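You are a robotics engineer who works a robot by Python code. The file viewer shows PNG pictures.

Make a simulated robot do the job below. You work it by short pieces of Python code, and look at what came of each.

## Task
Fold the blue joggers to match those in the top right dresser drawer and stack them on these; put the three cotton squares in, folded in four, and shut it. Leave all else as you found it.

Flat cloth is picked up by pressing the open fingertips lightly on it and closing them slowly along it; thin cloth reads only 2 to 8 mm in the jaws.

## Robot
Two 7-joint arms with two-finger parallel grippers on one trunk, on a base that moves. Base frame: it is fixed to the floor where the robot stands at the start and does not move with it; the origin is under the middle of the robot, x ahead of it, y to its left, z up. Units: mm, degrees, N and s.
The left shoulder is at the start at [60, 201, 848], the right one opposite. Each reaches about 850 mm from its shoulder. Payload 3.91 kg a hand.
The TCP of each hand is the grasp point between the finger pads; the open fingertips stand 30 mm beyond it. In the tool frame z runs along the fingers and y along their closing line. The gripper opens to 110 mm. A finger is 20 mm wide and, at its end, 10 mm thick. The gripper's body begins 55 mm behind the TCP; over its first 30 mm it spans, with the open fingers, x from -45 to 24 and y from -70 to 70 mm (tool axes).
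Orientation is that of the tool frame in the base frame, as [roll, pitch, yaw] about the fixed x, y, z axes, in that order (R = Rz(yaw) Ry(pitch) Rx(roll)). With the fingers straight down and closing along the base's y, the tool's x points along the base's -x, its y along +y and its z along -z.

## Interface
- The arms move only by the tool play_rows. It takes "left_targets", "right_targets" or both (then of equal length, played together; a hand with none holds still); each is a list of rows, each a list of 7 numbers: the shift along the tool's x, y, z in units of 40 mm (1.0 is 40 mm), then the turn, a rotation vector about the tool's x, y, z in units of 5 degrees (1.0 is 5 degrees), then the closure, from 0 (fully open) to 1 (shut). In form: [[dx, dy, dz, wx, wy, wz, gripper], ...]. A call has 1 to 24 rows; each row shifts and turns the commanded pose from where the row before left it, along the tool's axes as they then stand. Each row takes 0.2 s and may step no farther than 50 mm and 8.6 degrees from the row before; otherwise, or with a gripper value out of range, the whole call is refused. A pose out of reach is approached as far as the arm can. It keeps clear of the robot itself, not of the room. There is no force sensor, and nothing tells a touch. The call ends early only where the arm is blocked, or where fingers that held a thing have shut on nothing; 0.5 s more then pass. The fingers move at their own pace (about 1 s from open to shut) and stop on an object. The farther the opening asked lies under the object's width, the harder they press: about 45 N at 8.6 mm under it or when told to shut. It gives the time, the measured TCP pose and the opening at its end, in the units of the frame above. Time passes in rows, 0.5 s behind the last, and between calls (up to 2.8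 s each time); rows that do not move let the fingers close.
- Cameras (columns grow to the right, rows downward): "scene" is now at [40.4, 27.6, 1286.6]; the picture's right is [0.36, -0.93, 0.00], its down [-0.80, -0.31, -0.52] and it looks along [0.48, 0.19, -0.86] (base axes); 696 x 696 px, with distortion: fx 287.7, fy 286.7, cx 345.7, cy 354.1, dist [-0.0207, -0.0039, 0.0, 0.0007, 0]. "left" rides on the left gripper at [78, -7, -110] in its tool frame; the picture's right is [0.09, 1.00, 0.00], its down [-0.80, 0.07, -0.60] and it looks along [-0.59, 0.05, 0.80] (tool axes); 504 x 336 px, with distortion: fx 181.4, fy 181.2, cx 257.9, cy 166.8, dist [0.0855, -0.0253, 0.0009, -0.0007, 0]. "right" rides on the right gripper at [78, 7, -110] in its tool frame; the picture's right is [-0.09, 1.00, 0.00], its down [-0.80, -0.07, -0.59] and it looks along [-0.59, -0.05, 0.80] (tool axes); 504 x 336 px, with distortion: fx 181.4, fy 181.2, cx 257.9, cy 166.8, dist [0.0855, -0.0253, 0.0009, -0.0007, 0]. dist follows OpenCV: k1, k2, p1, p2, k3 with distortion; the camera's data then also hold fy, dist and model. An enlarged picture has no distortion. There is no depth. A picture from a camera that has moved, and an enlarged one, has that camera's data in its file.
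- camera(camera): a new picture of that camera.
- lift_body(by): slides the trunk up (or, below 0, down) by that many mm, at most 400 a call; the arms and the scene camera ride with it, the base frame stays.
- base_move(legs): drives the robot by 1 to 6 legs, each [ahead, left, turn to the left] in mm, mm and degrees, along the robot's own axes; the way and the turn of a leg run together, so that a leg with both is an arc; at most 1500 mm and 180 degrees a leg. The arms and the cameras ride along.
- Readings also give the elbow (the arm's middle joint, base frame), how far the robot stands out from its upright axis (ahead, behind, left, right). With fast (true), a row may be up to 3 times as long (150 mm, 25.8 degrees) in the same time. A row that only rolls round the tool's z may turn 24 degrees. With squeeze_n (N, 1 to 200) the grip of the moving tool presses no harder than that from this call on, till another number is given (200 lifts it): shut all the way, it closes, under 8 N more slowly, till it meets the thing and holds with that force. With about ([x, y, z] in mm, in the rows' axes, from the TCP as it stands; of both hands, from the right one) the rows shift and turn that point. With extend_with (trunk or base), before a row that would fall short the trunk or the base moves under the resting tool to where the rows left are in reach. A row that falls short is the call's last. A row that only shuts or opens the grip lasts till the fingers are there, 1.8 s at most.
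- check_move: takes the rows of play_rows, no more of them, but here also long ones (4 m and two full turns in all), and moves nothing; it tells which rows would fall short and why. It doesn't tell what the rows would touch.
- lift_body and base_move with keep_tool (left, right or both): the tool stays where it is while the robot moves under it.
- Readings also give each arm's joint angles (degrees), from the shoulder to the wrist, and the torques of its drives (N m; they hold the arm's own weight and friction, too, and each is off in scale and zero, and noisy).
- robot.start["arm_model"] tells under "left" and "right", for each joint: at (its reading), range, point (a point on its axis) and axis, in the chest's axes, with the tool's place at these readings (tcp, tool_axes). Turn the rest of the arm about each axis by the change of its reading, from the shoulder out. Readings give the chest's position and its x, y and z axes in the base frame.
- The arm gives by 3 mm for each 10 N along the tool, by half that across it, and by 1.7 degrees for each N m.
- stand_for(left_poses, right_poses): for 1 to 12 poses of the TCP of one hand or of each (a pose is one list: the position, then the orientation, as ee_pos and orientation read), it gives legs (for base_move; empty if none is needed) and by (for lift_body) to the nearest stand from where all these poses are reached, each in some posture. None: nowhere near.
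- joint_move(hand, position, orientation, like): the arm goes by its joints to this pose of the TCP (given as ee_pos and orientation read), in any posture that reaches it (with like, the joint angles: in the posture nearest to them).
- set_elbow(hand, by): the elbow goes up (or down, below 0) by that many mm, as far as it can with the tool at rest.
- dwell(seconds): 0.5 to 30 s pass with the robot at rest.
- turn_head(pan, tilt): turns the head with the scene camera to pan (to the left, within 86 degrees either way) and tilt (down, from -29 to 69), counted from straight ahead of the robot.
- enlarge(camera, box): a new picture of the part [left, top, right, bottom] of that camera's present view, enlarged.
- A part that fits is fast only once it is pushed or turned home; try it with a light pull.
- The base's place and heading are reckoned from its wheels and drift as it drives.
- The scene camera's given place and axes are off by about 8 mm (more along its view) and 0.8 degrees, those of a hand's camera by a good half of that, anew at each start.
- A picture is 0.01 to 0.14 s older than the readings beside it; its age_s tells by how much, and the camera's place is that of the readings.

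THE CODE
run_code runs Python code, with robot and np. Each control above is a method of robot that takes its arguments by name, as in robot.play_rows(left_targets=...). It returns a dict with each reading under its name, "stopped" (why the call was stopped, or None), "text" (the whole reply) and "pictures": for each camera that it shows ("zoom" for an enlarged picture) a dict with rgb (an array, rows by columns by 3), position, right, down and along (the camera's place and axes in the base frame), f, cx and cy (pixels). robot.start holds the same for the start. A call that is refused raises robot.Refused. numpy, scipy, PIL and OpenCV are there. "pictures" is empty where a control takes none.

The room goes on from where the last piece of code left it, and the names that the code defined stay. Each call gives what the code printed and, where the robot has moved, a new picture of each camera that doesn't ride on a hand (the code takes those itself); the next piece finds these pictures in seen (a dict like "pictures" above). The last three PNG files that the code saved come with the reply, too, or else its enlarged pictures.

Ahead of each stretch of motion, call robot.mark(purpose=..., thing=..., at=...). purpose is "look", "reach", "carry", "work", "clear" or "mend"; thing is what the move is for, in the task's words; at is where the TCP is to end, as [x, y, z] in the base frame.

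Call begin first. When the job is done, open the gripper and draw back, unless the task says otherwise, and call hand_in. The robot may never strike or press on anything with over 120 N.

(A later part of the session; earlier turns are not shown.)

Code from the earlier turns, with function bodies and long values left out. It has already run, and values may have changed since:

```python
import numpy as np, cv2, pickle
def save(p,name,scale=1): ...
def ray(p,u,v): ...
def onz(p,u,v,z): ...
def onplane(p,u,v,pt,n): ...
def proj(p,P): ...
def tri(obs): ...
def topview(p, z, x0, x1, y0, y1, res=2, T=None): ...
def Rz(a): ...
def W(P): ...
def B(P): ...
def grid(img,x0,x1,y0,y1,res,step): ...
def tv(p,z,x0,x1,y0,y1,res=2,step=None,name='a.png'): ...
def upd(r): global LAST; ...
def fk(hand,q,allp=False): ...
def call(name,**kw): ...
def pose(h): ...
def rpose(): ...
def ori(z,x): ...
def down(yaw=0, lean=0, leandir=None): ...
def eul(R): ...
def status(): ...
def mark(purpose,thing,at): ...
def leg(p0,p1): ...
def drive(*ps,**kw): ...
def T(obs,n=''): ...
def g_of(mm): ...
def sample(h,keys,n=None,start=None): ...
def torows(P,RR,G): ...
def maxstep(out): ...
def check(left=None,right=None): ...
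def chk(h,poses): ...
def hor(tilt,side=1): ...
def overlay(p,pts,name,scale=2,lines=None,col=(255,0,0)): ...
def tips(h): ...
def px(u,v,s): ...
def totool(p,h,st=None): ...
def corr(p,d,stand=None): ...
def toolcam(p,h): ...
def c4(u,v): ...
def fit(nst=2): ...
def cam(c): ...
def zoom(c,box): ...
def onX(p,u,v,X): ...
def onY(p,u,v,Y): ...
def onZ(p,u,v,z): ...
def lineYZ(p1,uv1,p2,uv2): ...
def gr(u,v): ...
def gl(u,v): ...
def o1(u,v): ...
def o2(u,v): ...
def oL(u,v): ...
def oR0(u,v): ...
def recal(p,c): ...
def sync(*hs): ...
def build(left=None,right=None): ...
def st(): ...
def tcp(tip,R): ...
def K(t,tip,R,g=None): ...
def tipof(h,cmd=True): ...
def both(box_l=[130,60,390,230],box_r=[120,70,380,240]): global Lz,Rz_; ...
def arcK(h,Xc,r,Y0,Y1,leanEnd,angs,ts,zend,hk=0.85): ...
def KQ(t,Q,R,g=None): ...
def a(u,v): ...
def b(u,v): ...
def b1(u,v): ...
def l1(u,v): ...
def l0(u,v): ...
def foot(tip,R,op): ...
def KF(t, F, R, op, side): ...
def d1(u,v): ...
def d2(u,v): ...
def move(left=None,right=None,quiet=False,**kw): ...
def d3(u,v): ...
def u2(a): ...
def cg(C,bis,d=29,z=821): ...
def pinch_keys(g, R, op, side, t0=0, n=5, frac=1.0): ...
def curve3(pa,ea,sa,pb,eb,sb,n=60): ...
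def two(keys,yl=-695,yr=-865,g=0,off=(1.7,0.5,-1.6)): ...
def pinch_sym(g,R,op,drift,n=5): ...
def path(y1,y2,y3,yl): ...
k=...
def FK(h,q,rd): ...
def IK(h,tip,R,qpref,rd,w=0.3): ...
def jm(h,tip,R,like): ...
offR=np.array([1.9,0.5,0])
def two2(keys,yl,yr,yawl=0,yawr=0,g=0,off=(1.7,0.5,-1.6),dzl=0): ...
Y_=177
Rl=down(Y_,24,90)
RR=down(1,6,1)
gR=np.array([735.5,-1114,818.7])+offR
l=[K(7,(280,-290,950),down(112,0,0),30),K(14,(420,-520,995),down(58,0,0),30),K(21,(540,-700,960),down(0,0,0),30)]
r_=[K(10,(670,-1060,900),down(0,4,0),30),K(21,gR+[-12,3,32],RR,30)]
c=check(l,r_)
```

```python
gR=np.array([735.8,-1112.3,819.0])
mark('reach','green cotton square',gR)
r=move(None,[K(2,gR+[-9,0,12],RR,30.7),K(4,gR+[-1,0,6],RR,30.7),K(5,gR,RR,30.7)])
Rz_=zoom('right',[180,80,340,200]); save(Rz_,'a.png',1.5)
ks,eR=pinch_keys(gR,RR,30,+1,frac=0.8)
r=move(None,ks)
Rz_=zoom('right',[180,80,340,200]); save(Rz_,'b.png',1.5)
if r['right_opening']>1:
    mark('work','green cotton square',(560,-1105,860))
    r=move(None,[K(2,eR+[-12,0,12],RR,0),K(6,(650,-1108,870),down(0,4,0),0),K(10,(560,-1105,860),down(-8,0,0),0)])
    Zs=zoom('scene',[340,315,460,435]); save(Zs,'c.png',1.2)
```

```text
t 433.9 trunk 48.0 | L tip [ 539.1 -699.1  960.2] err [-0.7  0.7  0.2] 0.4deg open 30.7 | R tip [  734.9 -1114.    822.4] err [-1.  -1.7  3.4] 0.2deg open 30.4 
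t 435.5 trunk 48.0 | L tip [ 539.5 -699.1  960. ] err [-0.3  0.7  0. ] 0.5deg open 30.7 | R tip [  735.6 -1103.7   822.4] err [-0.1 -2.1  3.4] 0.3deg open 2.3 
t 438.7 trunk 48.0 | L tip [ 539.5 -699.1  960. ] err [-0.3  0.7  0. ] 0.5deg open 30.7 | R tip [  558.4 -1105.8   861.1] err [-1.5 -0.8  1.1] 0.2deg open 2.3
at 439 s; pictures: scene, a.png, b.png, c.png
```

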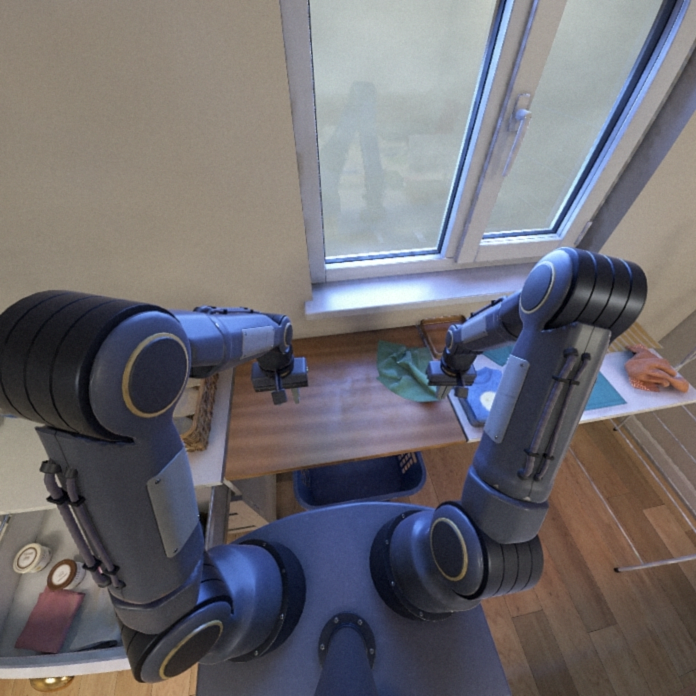

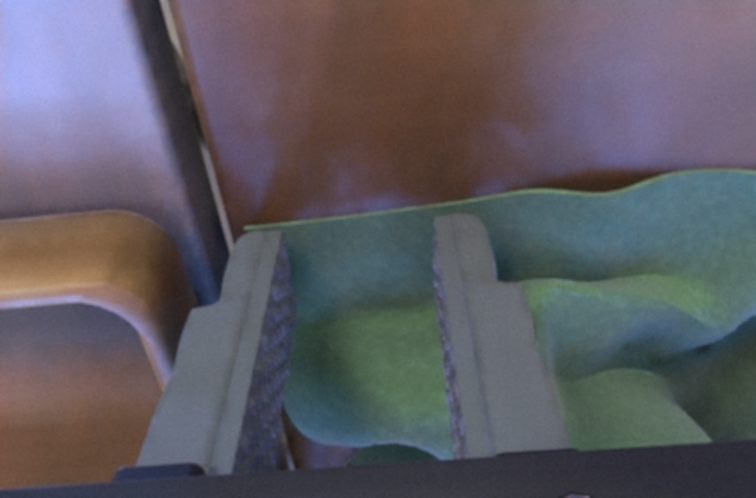

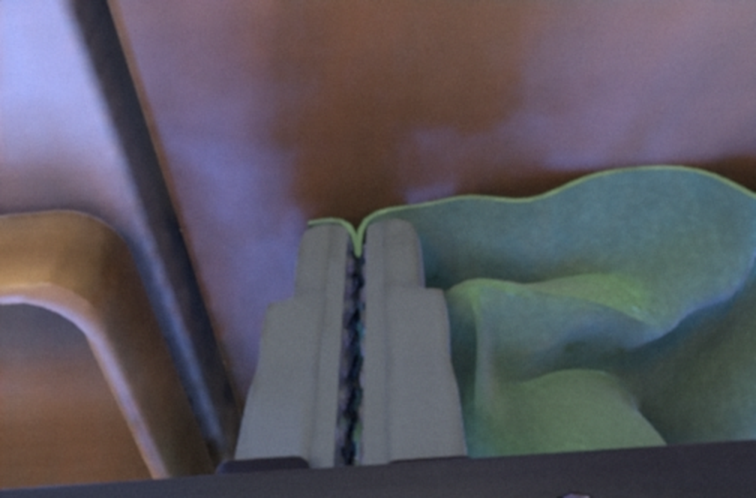

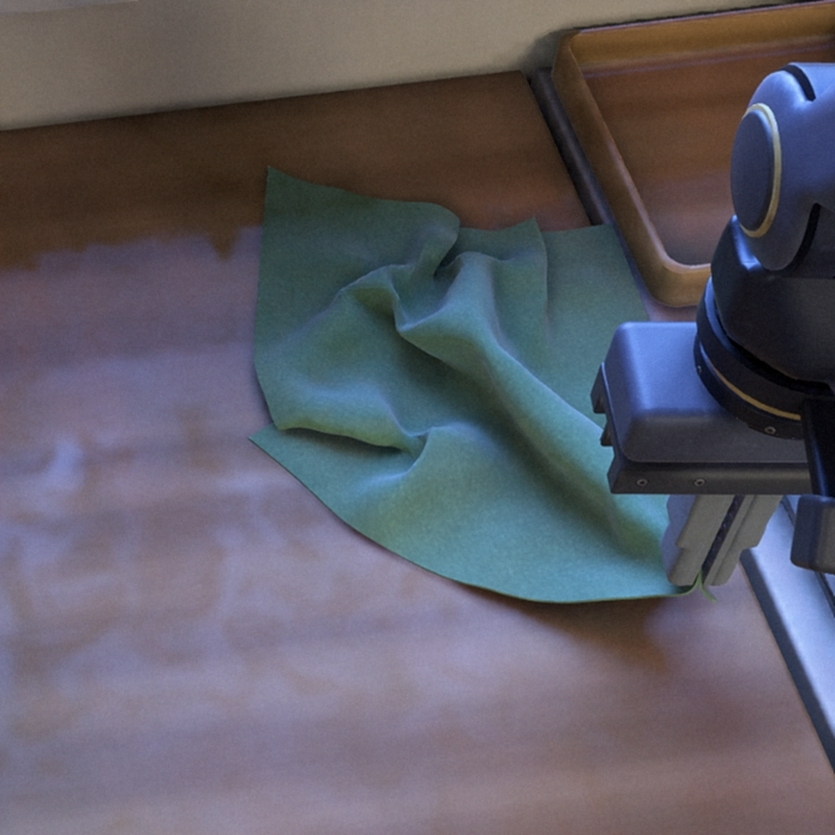

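```python
Zs2=zoom('scene',[365,355,415,405]); save(Zs2,'a.png',1.2)
tv(Zs2,821,570,740,-1060,-910,0.2,10,'b.png')
R5=cam('right'); tv(R5,821,540,760,-1120,-900,0.3,20,'c.png')
```

```text
at 439 s; pictures: a.png, b.png, c.png
```

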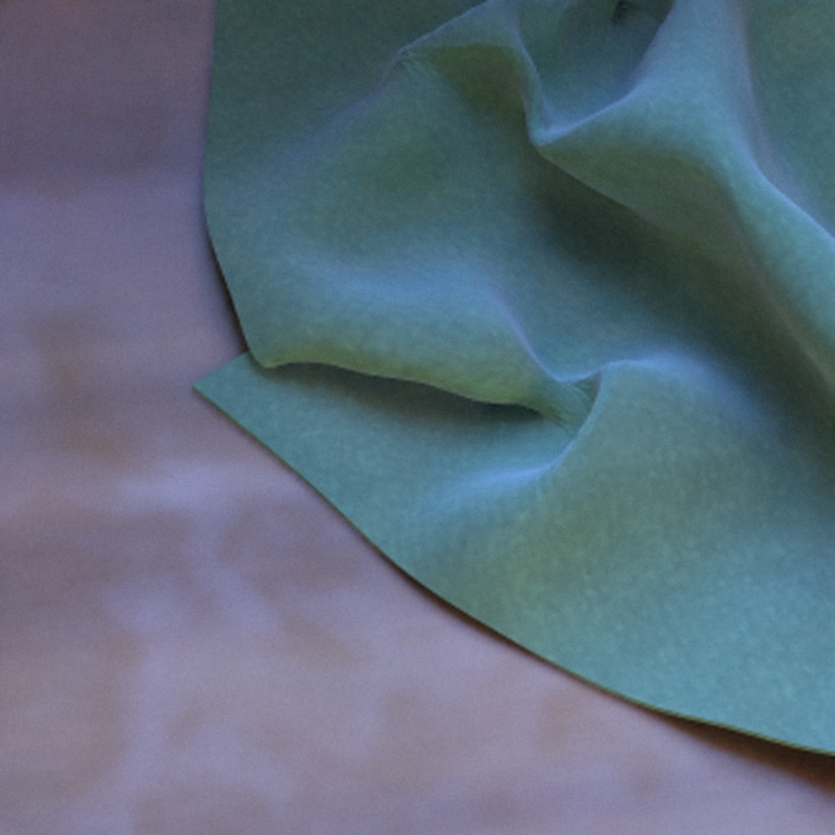

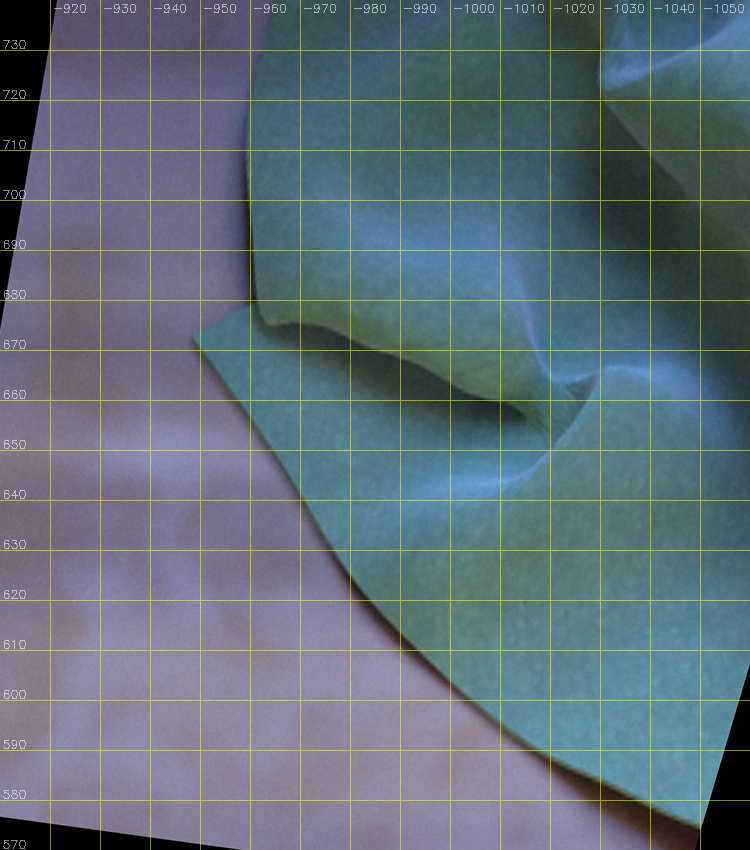

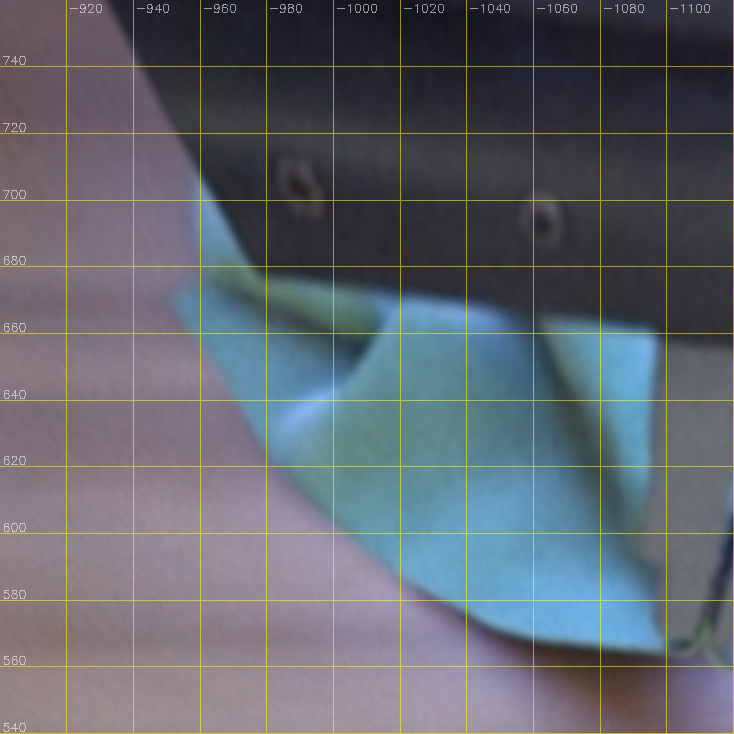

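```python
RL=down(-57,0,0); gL=np.array([652.2,-968.6,819.6]); nin=u2(-57)
l=[K(5,(600,-830,925),down(-28,0,0),30.7),K(11,gL-10*nin+[0,0,30],RL,30.7)]
r_=[K(8,(560,-1105,860),down(-14,25,62),0),K(11,(560,-1105,860),down(-14,25,62),0)]
c=check(l,r_)
if 'every row' in c['text']:
    mark('reach','green cotton square',gL-10*nin+[0,0,30])
    r=move(l,r_)
    Lz=zoom('left',[180,80,340,200]); overlay(Lz,[],'a.png',1.8,lines=foot(gL+[-1,0.3,2],RL,30))
```

```text
{'left': (np.float64(34.5), np.float64(6.6)), 'right': (np.float64(2.3), np.float64(4.5))}
every row is in reach
t 441.3 trunk 48.0 | L tip [ 645.2 -959.4  848.4] err [-1.4  0.8 -1.2] 0.4deg open 30.7 | R tip [  558.9 -1106.    861.1] err [-1.1 -1.   1.1] 0.1deg open 2.3
at 441 s; pictures: scene, a.png
```

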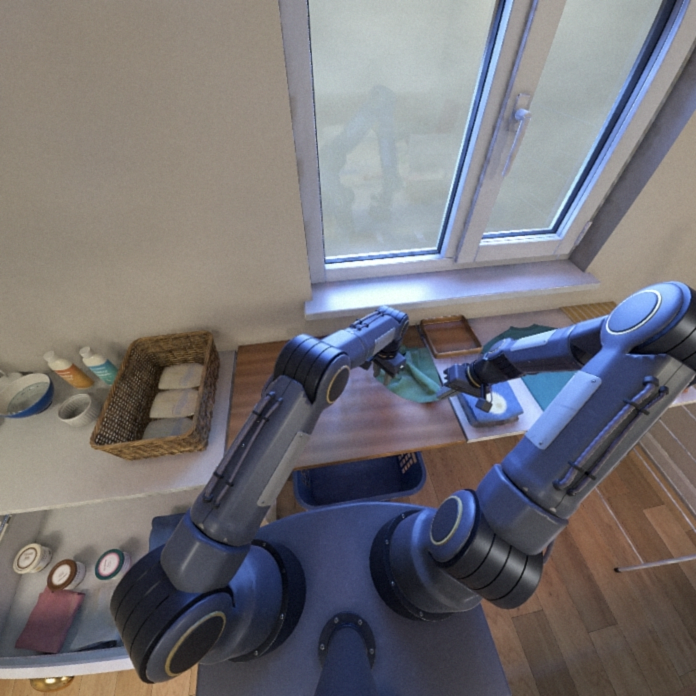

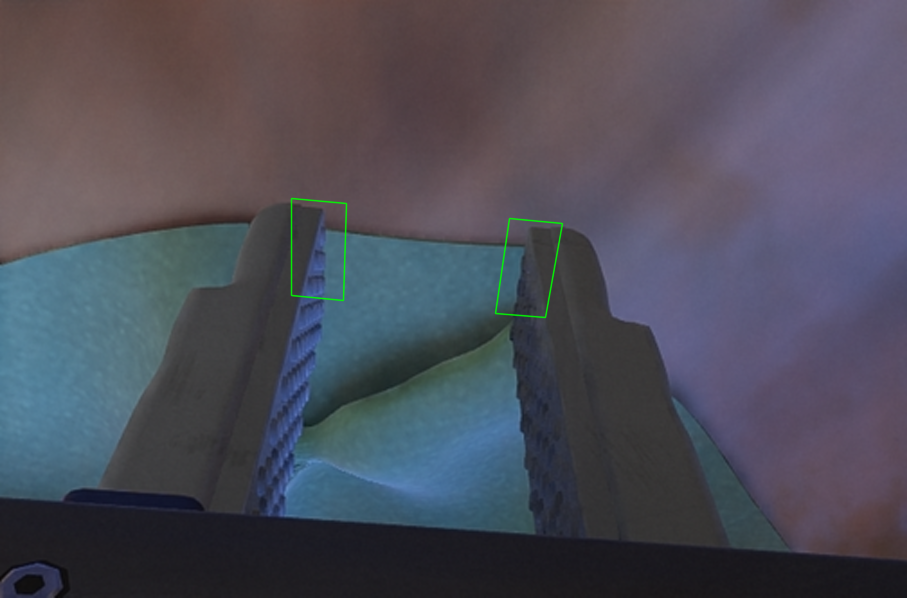

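```python
gL=np.array([652.8,-969.6,819.8])
mark('reach','green cotton square',gL)
r=move([K(2,gL-7*nin+[0,0,10],RL,30.7),K(4,gL-nin+[0,0,5],RL,30.7),K(5,gL,RL,30.7)],None)
Lz=zoom('left',[180,80,340,200]); save(Lz,'a.png',1.5)
ks,eL=pinch_keys(gL,RL,30,-1,frac=0.8)
r=move(ks,None)
Lz=zoom('left',[180,80,340,200]); save(Lz,'b.png',1.5)
```

```text
t 442.7 trunk 48.0 | L tip [ 651.7 -968.8  822. ] err [-1.   0.8  2.2] 0.1deg open 30.7 | R tip [  558.6 -1105.9   861.2] err [-1.4 -0.9  1.2] 0.1deg open 2.3 
t 444.2 trunk 48.0 | L tip [ 643.9 -974.9  822.1] err [0.  0.5 2.3] 0.3deg open 2.6 | R tip [  558.8 -1105.9   861.1] err [-1.2 -0.9  1.1] 0.1deg open 2.3
at 444 s; pictures: scene, a.png, b.png
```

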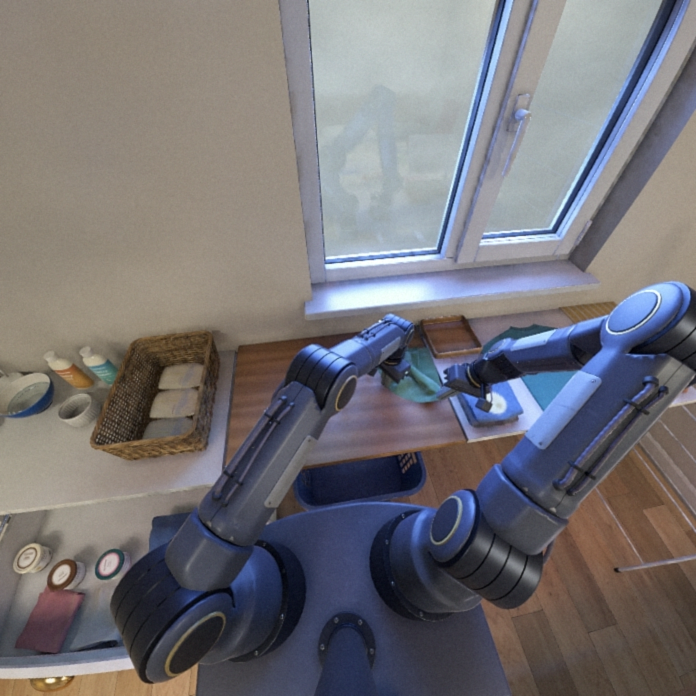

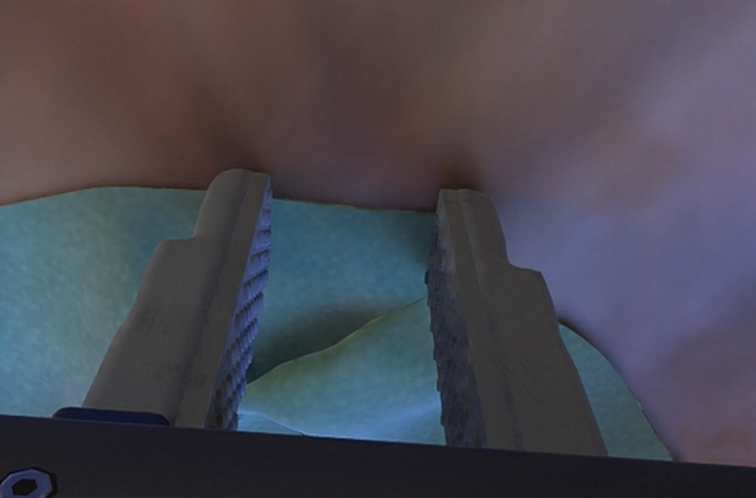

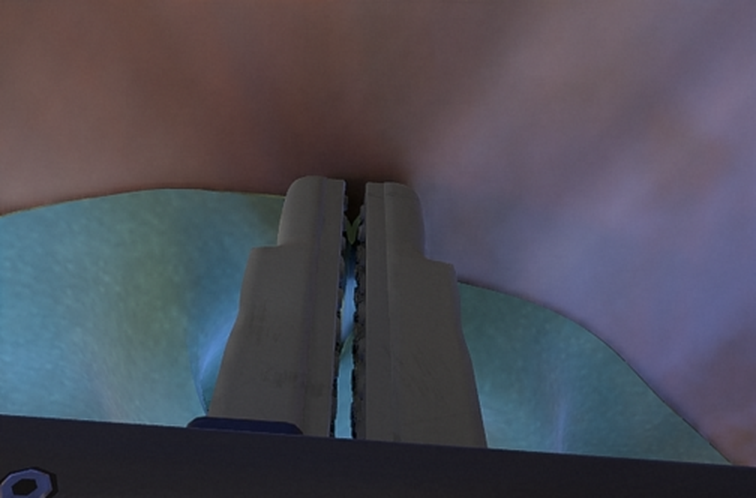

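```python
l=[K(5,(610,-930,885),down(-32,0,0),0),K(10,(545,-820,990),down(-10,-10,0),0),K(16,(480,-696,1075),down(0,-20,0),0)]
r_=[K(5,(549,-1082,893),down(-18,13,70),0),K(10,(521,-985,988),down(-8,-10,0),0),K(16,(481.7,-863.5,1073.5),down(0,-20,0),0)]
c=check(l,r_)
if 'every row' in c['text']:
    mark('work','green cotton square',(480,-696,1075))
    r=move(l,r_)
    Zs=zoom('scene',[240,320,400,480]); save(Zs,'c.png',1.2)
```

```text
{'left': (np.float64(36.0), np.float64(5.9)), 'right': (np.float64(33.0), np.float64(4.7))}
every row is in reach
t 448.5 trunk 48.0 | L tip [ 479.6 -695.7 1074.5] err [-0.3  0.2 -0.5] 0.3deg open 2.6 | R tip [ 480.3 -863.5 1075.4] err [-1.4 -0.1  1.9] 0.1deg open 2.3
at 449 s; pictures: scene, c.png
```

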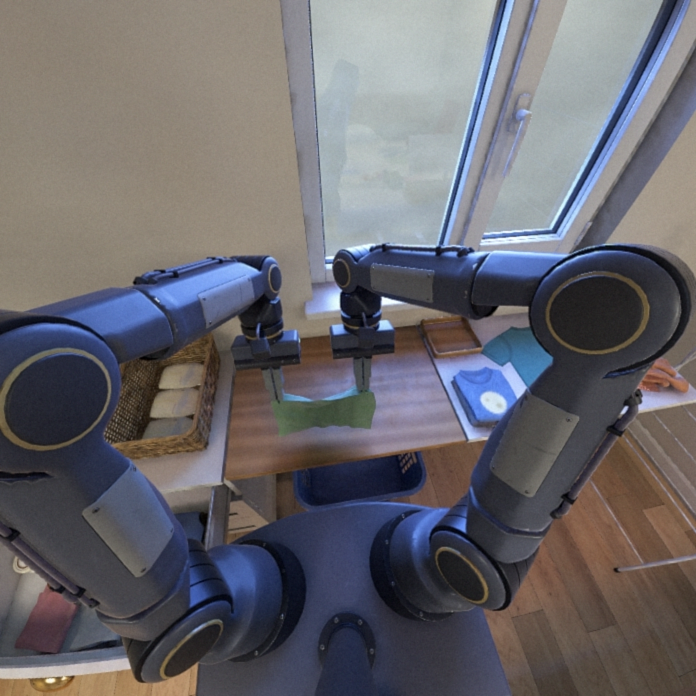

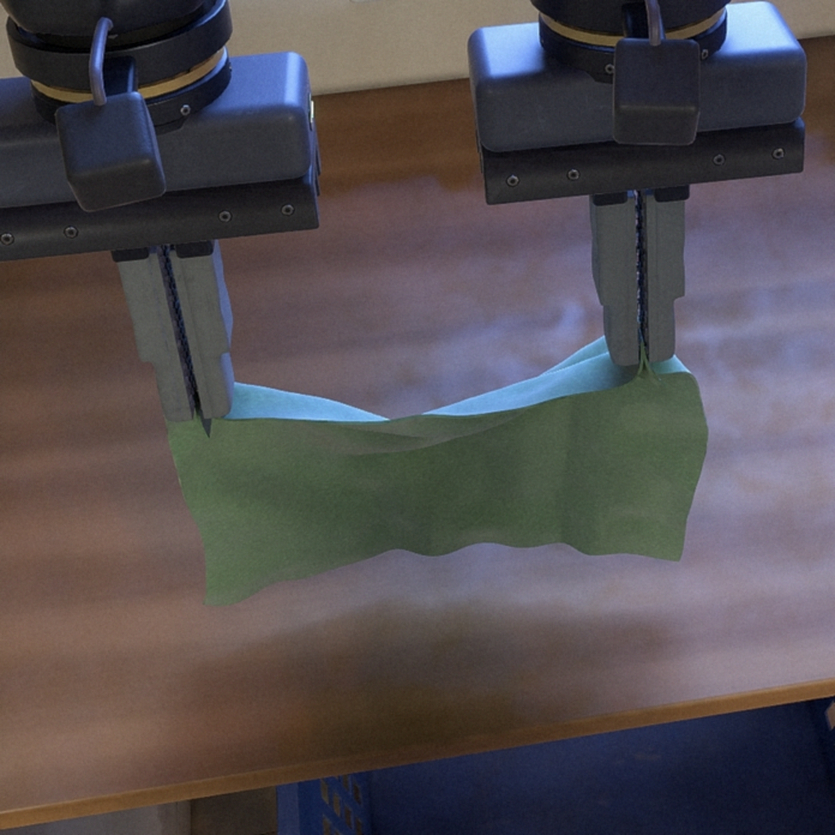

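```python
l,r_=two([(3,505,1045,-20),(7,588,987,-20),(11,660,928,-18),(14,705,885,-12)],yl=-695.5,yr=-864.5)
mark('work','green cotton square',(705,-695.5,885))
r=move(l,r_)
Zs=zoom('scene',[250,315,390,455]); save(Zs,'a.png',1.2)
tv(Zs,821,490,770,-940,-620,0.4,20,'b.png')
```

```text
t 453.1 trunk 48.0 | L tip [ 703.9 -695.3  884.1] err [-1.1 -0.  -0.9] 0.4deg open 2.6 | R tip [ 705.3 -864.3  884.9] err [-1.5 -0.3  1.6] 0.3deg open 2.3
at 453 s; pictures: scene, a.png, b.png
```

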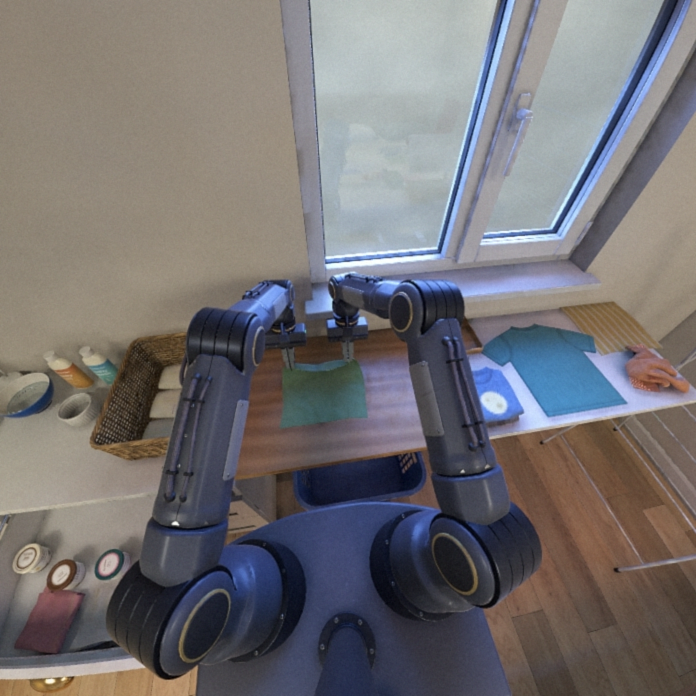

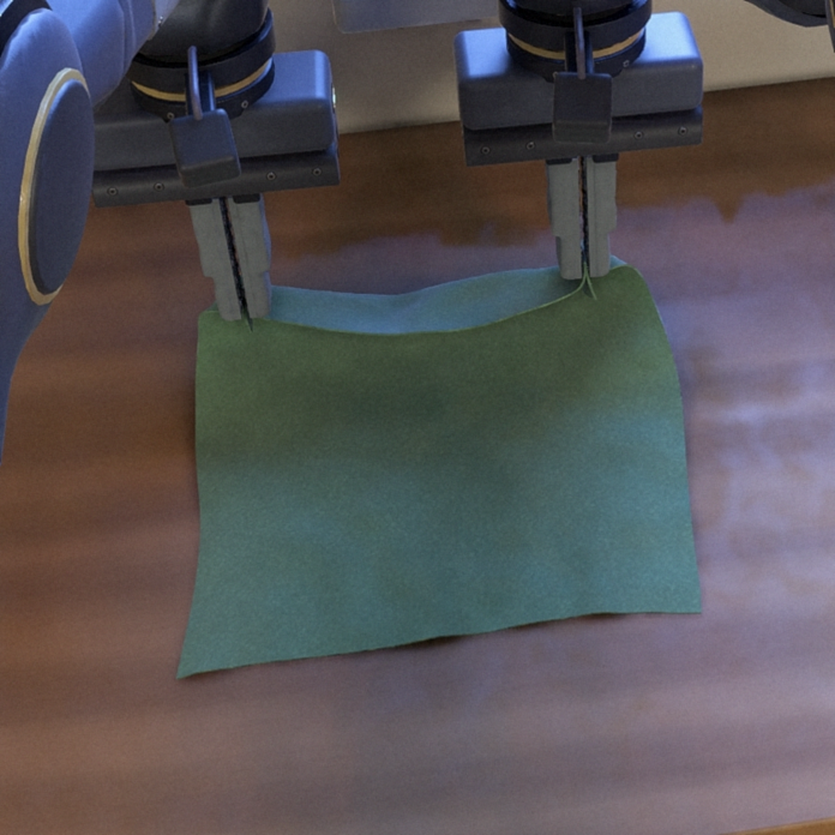

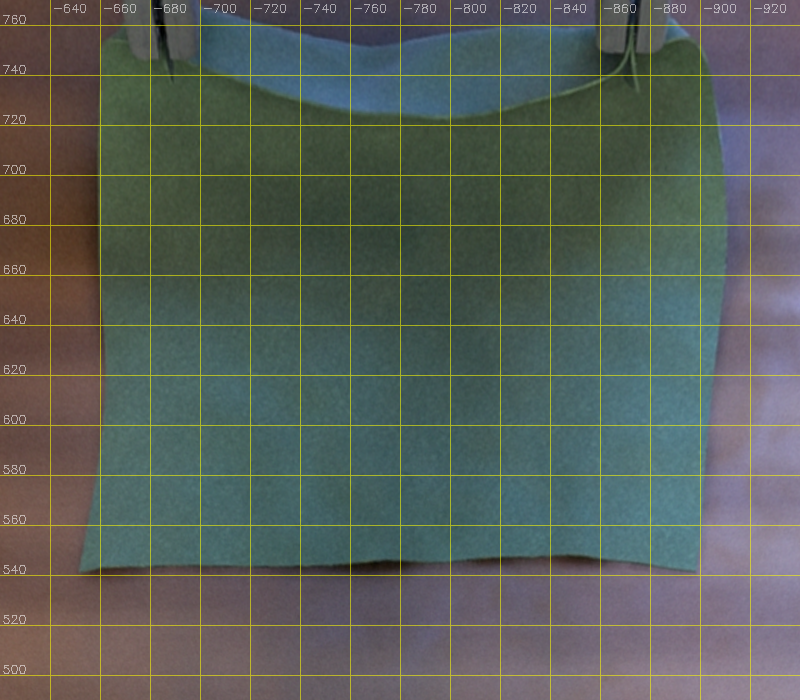

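```python
l,r_=two([(3,662,880,-8),(6,612,860,-4),(9,570,841,0),(12,548,827,0)],yl=-694.5,yr=-863.5)
r_=[K(t,np.array((x,-863.5,z))+(1.7,0.5,-1.6),down(0,ln,0),0) for t,x,z,ln in [(3,665,880,-8),(6,617,860,-4),(9,575,841,0),(12,552.5,827,0)]]
mark('work','green cotton square',(548,-694.5,827))
r=move(l,r_)
both([100,60,400,230],[120,60,420,230]); save(Lz,'a.png',2); save(Rz_,'b.png',2)
Zs=zoom('scene',[265,355,385,455]); save(Zs,'c.png',1.2)
```

```text
t 455.9 trunk 48.0 | L tip [ 546.6 -693.8  826.3] err [-1.3  0.5 -0.7] 0.5deg open 2.6 | R tip [ 552.8 -863.4  827.1] err [-1.3 -0.4  1.7] 0.2deg open 2.3
at 456 s; pictures: scene, a.png, b.png, c.png
```

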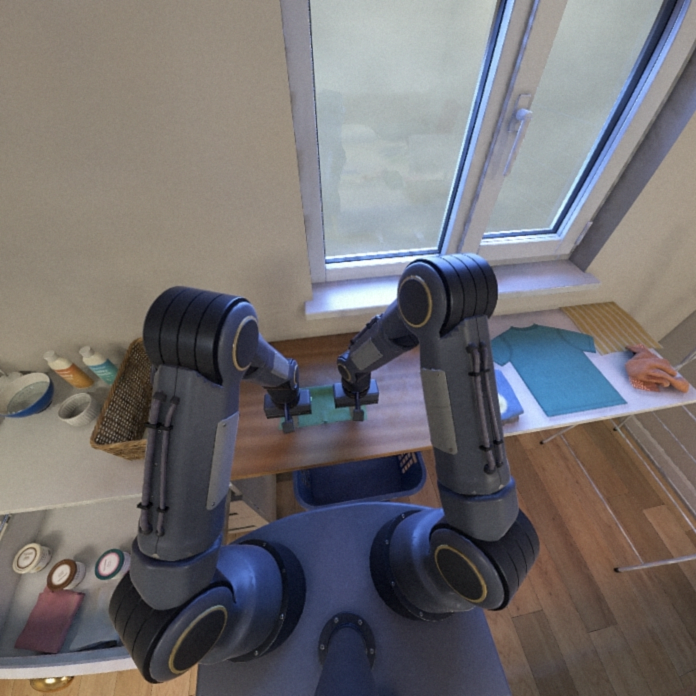

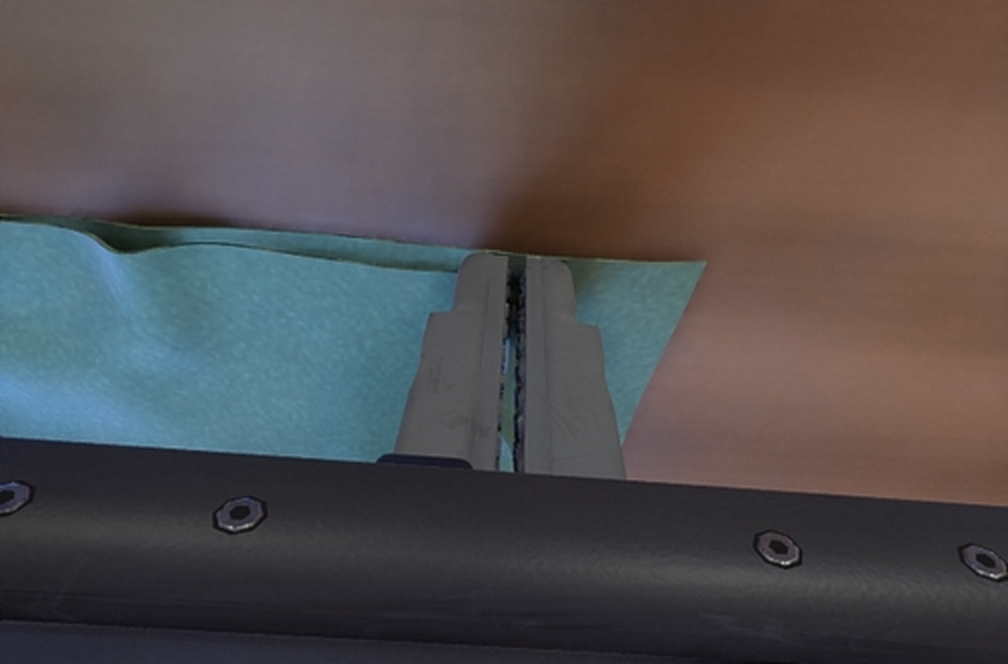

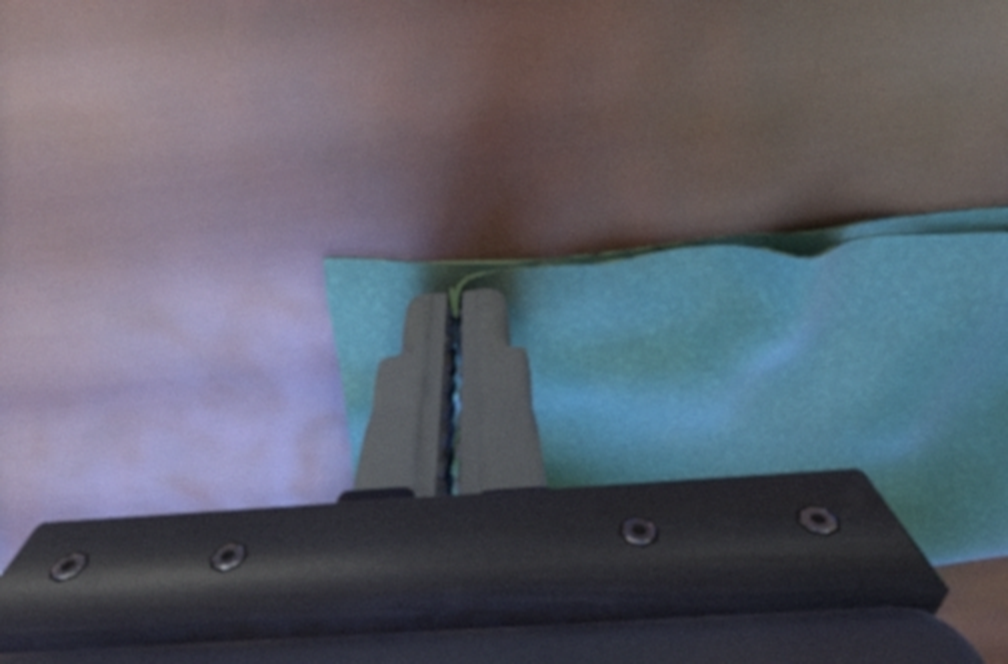

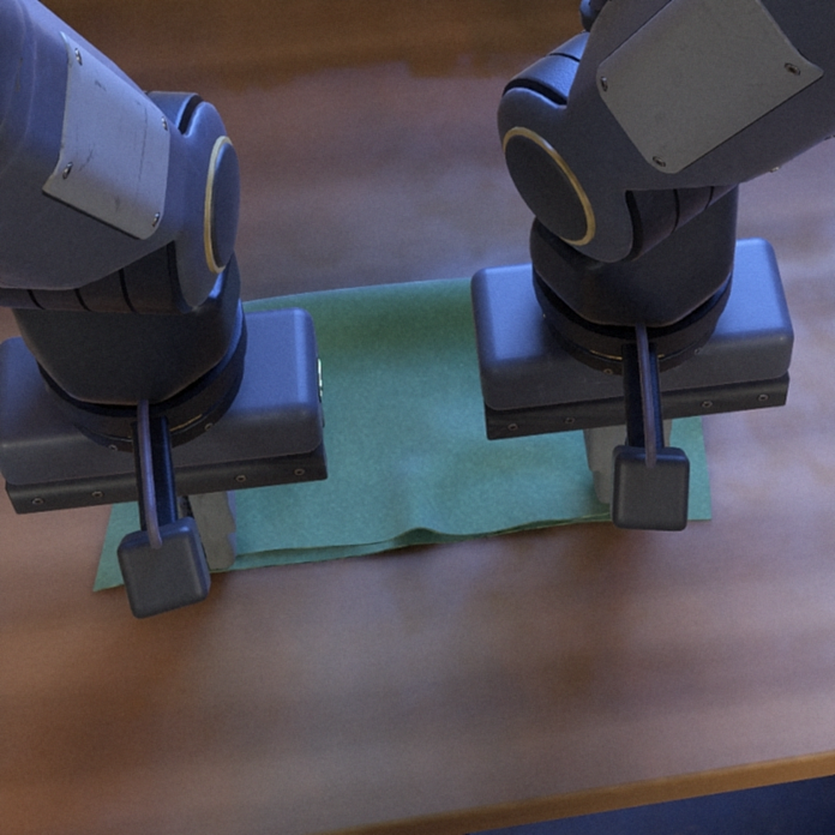

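```python
R0_=down(0,0,0); tl=tipof('left'); tr=tipof('right')
mark('work','green cotton square',tl+[-2,-9,-4])
l=[K(2,tl+[-2,1,10],R0_,0),K(5,tl+[-2,-8,-1],R0_,0),K(6,tl+[-2,-9,-3],R0_,0)]
r_=[K(2,tr+[-1,-1,10],R0_,0),K(5,tr+[-1,8,-1],R0_,0),K(6,tr+[-1,9,-3],R0_,0)]
r=move(l,r_)
both([190,90,330,190],[190,90,330,190]); save(Lz,'a.png',1.6); save(Rz_,'b.png',1.6)
```

```text
t 457.6 trunk 48.0 | L tip [ 544.8 -702.9  823.5] err [-1.1  0.5 -0.5] 0.5deg open 2.6 | R tip [ 551.4 -853.8  824.9] err [-1.7  0.3  2.5] 0.2deg open 2.3
at 458 s; pictures: scene, a.png, b.png
```

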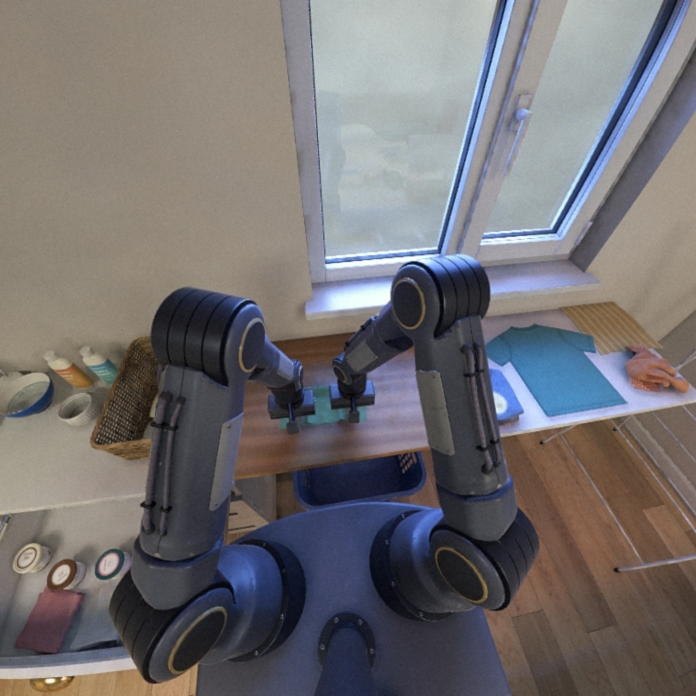

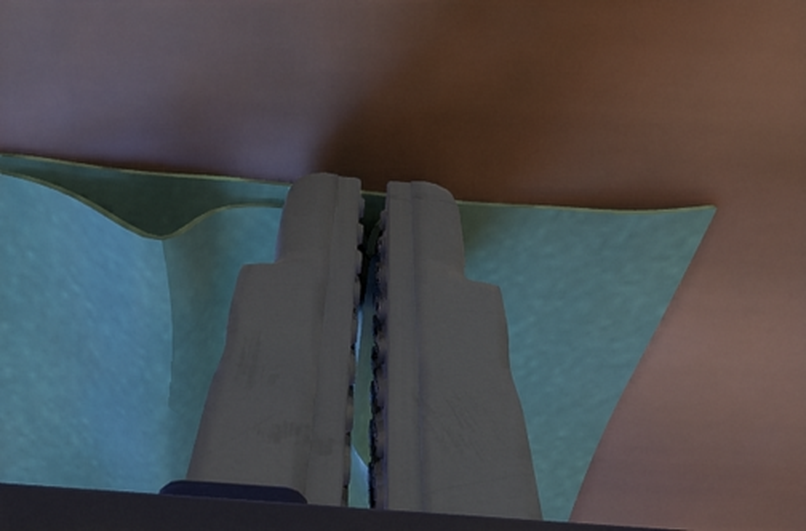

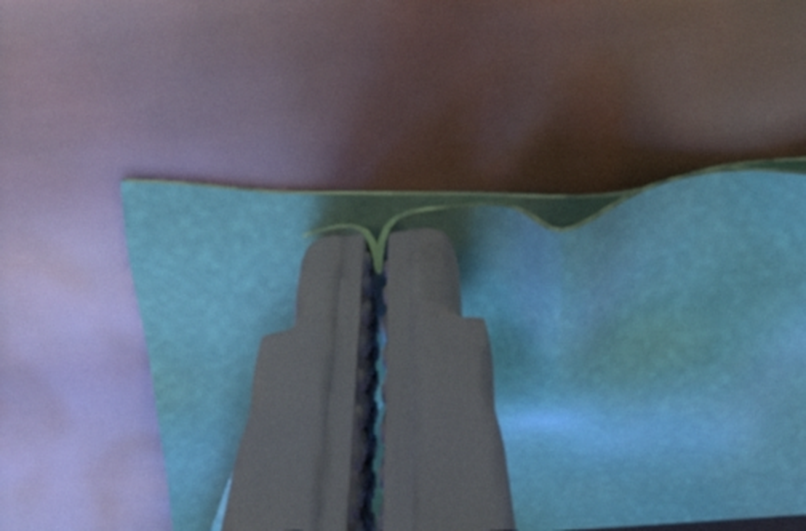

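```python
tl=tipof('left'); tr=tipof('right'); tl[2]=821.2; tr[2]=819.6
mark('clear','green cotton square',(590,-735,885))
l=[K(1,tl+[0,1,0],R0_,0),K(2,tl+[0,8,0],R0_,12),K(7,tl+[0,34,0],R0_,50),K(9,tl+[2,35,22],R0_,50),K(14,(590,-735,885),R0_,50)]
r_=[K(1,tr+[0,-1,0],R0_,0),K(2,tr+[0,-8,0],R0_,12),K(7,tr+[0,-34,0],R0_,50),K(9,tr+[2,-36,24],R0_,50),K(14,(560,-985,930),R0_,50)]
r=move(l,r_)
L5=cam('left');R5=cam('right'); Zs=zoom('scene',[265,355,385,455]); save(Zs,'a.png',1.2)
tv(L5,823,500,710,-940,-620,0.4,20,'b.png');tv(R5,823,500,710,-940,-620,0.4,20,'c.png')
```

```text
t 460.9 trunk 48.0 | L tip [ 588.6 -735.4  884.6] err [-1.3 -0.4 -0.4] 0.2deg open 50.2 | R tip [ 558.4 -986.   932.2] err [-1.6 -1.   2.2] 0.1deg open 49.9
at 461 s; pictures: scene, a.png, b.png, c.png
```

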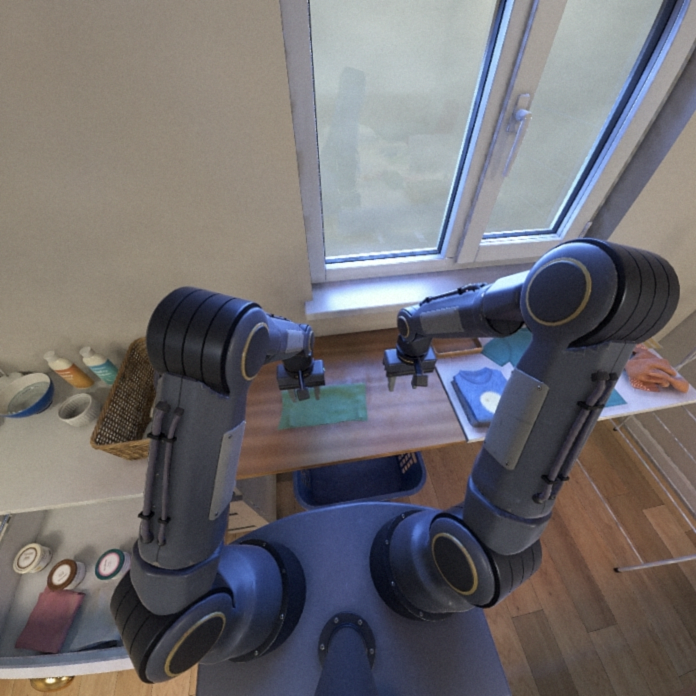

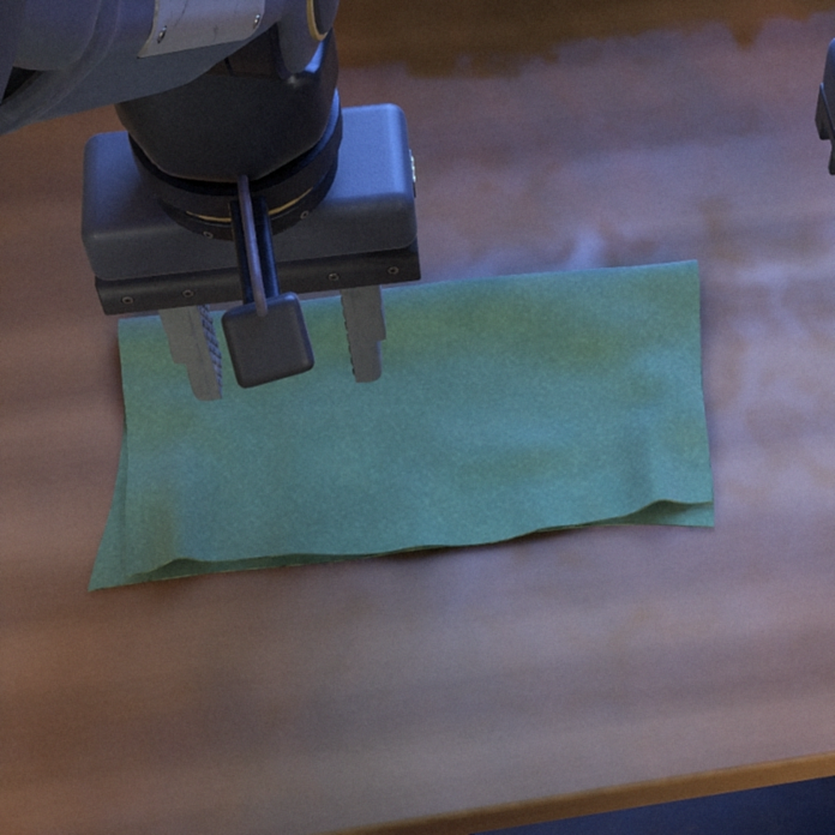

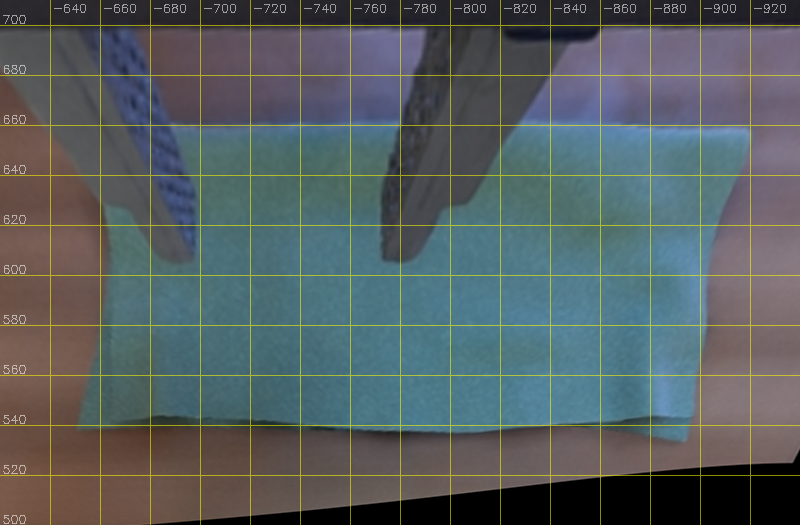

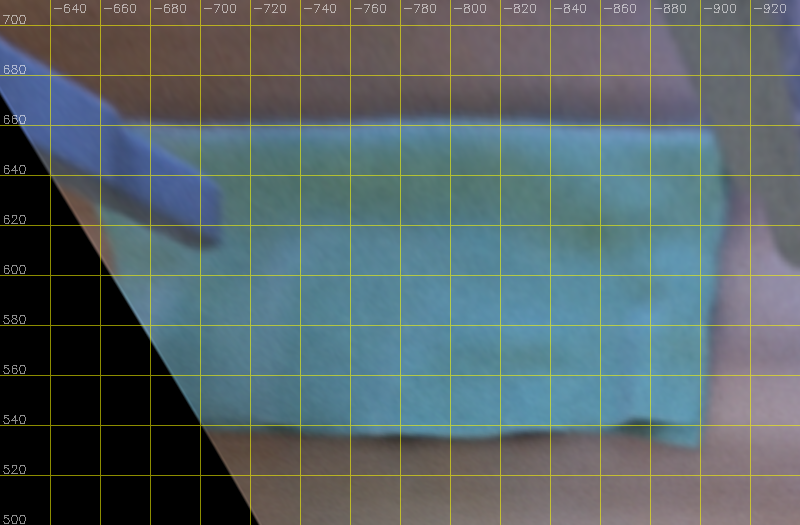

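```python
R0_=down(-1.5,0,0); g=np.array([596.5,-782.,819.2])
mark('reach','green cotton square',g)
r=move([K(3,g+[0,5,20],R0_,50),K(5,g,R0_,50)],None)
ks,e=pinch_sym(g,R0_,50,(-10,0,0),n=8)
r=move(ks,None)
mark('carry','green cotton square',e+[0,0,48])
r=move([K(5,e+[0,0,48],R0_,0)],None)
Lz=zoom('left',[130,20,390,200]); save(Lz,'b.png',1.8)
Zs=zoom('scene',[275,358,375,448]); save(Zs,'c.png',1.2)
```

```text
t 462.2 trunk 48.0 | L tip [ 595.4 -781.9  821.9] err [-1.   0.1  2.7] 0.3deg open 50.2 | R tip [ 557.9 -985.7  932.3] err [-2.1 -0.7  2.3] 0.1deg open 49.9 
t 464.4 trunk 48.0 | L tip [ 586.8 -782.9  821.9] err [ 0.2 -0.9  2.7] 0.2deg open 3.4 | R tip [ 558.3 -986.   931.9] err [-1.6 -1.   1.9] 0.1deg open 49.9 
t 465.7 trunk 48.0 | L tip [ 584.8 -781.8  866.2] err [-1.6  0.1 -1. ] 0.3deg open 3.4 | R tip [ 558.3 -986.   932.1] err [-1.6 -1.   2.1] 0.1deg open 49.9
at 466 s; pictures: scene, b.png, c.png
```

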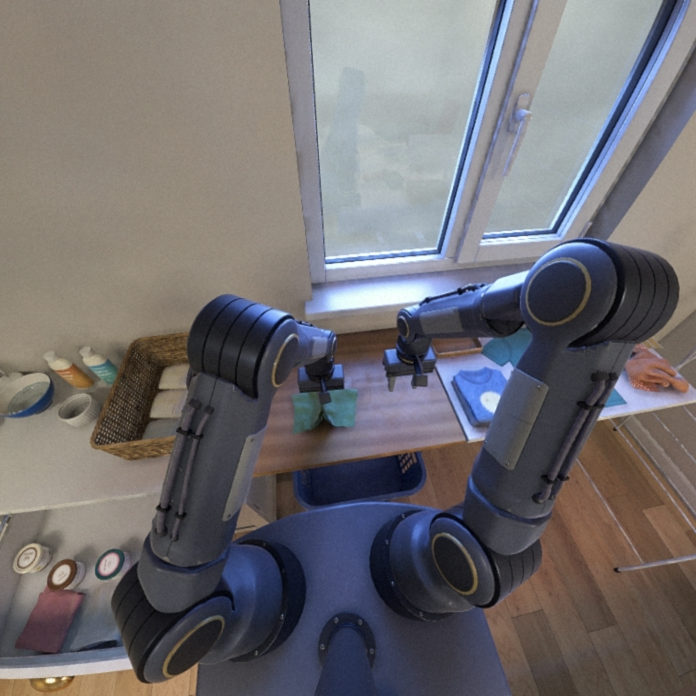

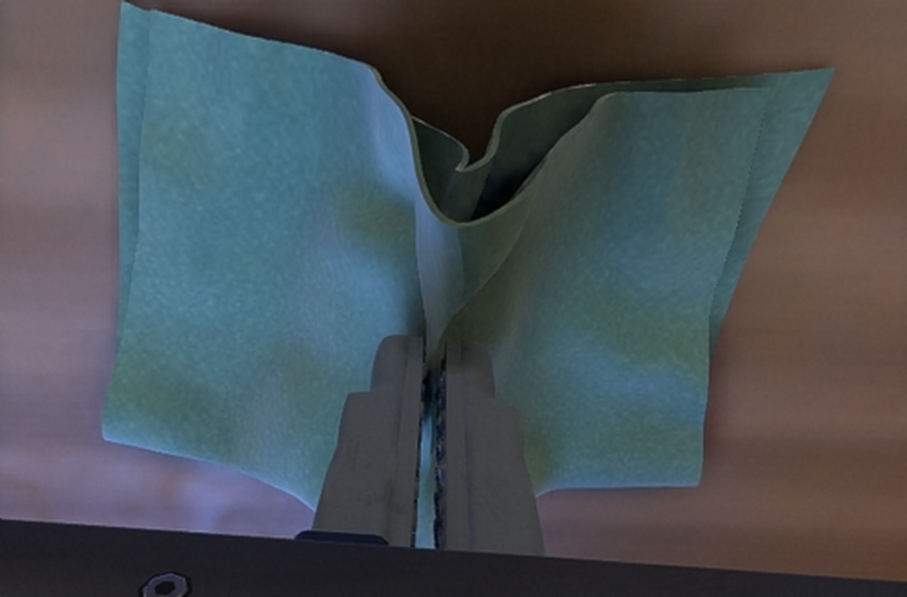

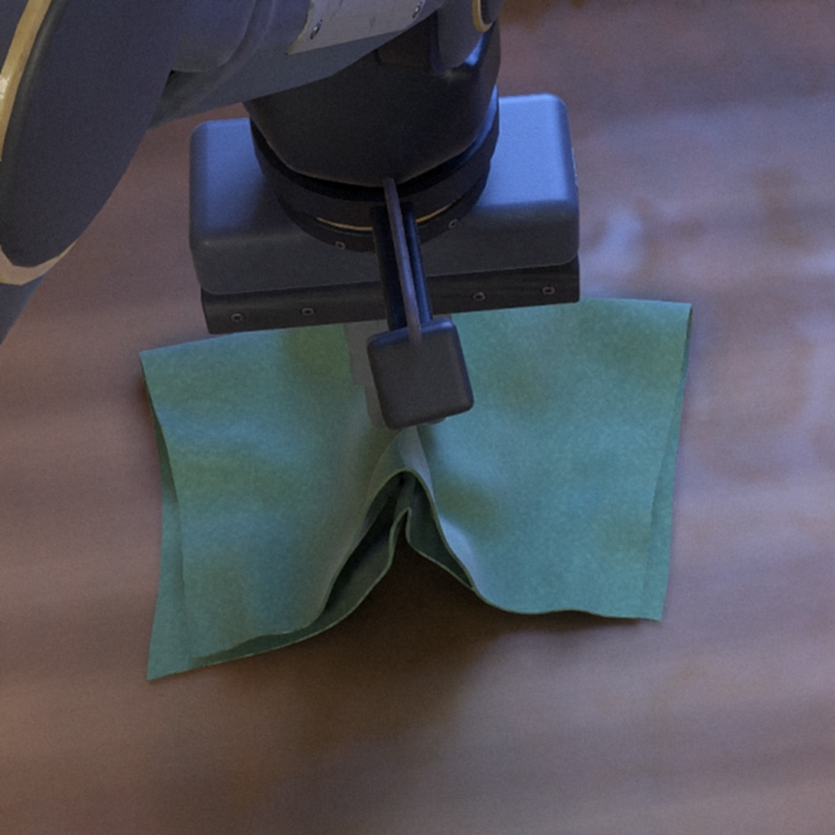

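```python
l=[K(5,(583,-778,935),R0_,0),K(8,(560,-750,980),down(8,0,0),0),K(15,(425,-545,995),down(62,0,0),0),K(23,(285,-310,955),down(122,0,0),0),K(29,(200,-125,860),down(168,0,0),0),K(33,(186,-86,778),down(185,0,0),0)]
c=chk('left',[(k[1],k[2]) if False else (np.array(p),Rm) for p,Rm in [((560,-750,980),down(8,0,0)),((425,-545,995),down(62,0,0)),((285,-310,955),down(122,0,0)),((200,-125,860),down(168,0,0)),((186,-86,778),down(185,0,0)),((188,-151,677),down(185,12,95)),((194,-217,630),down(185,25,95))]])
mark('carry','green cotton square',(186,-86,778))
r=move(l,None); status()
L5=cam('left'); save(L5,'a.png',2)
```

```text
every row is in reach
t 474.6 trunk 48.0 | L tip [186.4 -84.8 779.2] err [0.4 1.2 1.2] 0.2deg open 3.4 | R tip [ 558.  -984.4  932.4] err [-1.9  0.7  2.4] 0.1deg open 49.9 
t 474.6 robot [ 125.  -780.     1.7] trunk [-542.0, 48.0] out [480.0, 290.0, 750.0, 330.0]
  left [186.4 -84.8 809.2] z [-0.0, 0.0, -1.0] x [1.0, 0.08, 0.0] open 3.4 q [-61.8, -53.0, -126.2, 80.5, -56.7, 51.7, 130.2] elb [  44.2 -286.4 1208. ]
  right [ 558.1 -984.3  962.4] z [-0.0, -0.0, -1.0] x [-1.0, -0.0, 0.0] open 49.9 q [-12.9, 27.8, -14.7, 110.3, -19.2, 44.3, 15.6] elb [  347.5 -1043.5  1391. ]
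at 475 s; pictures: scene, a.png
```

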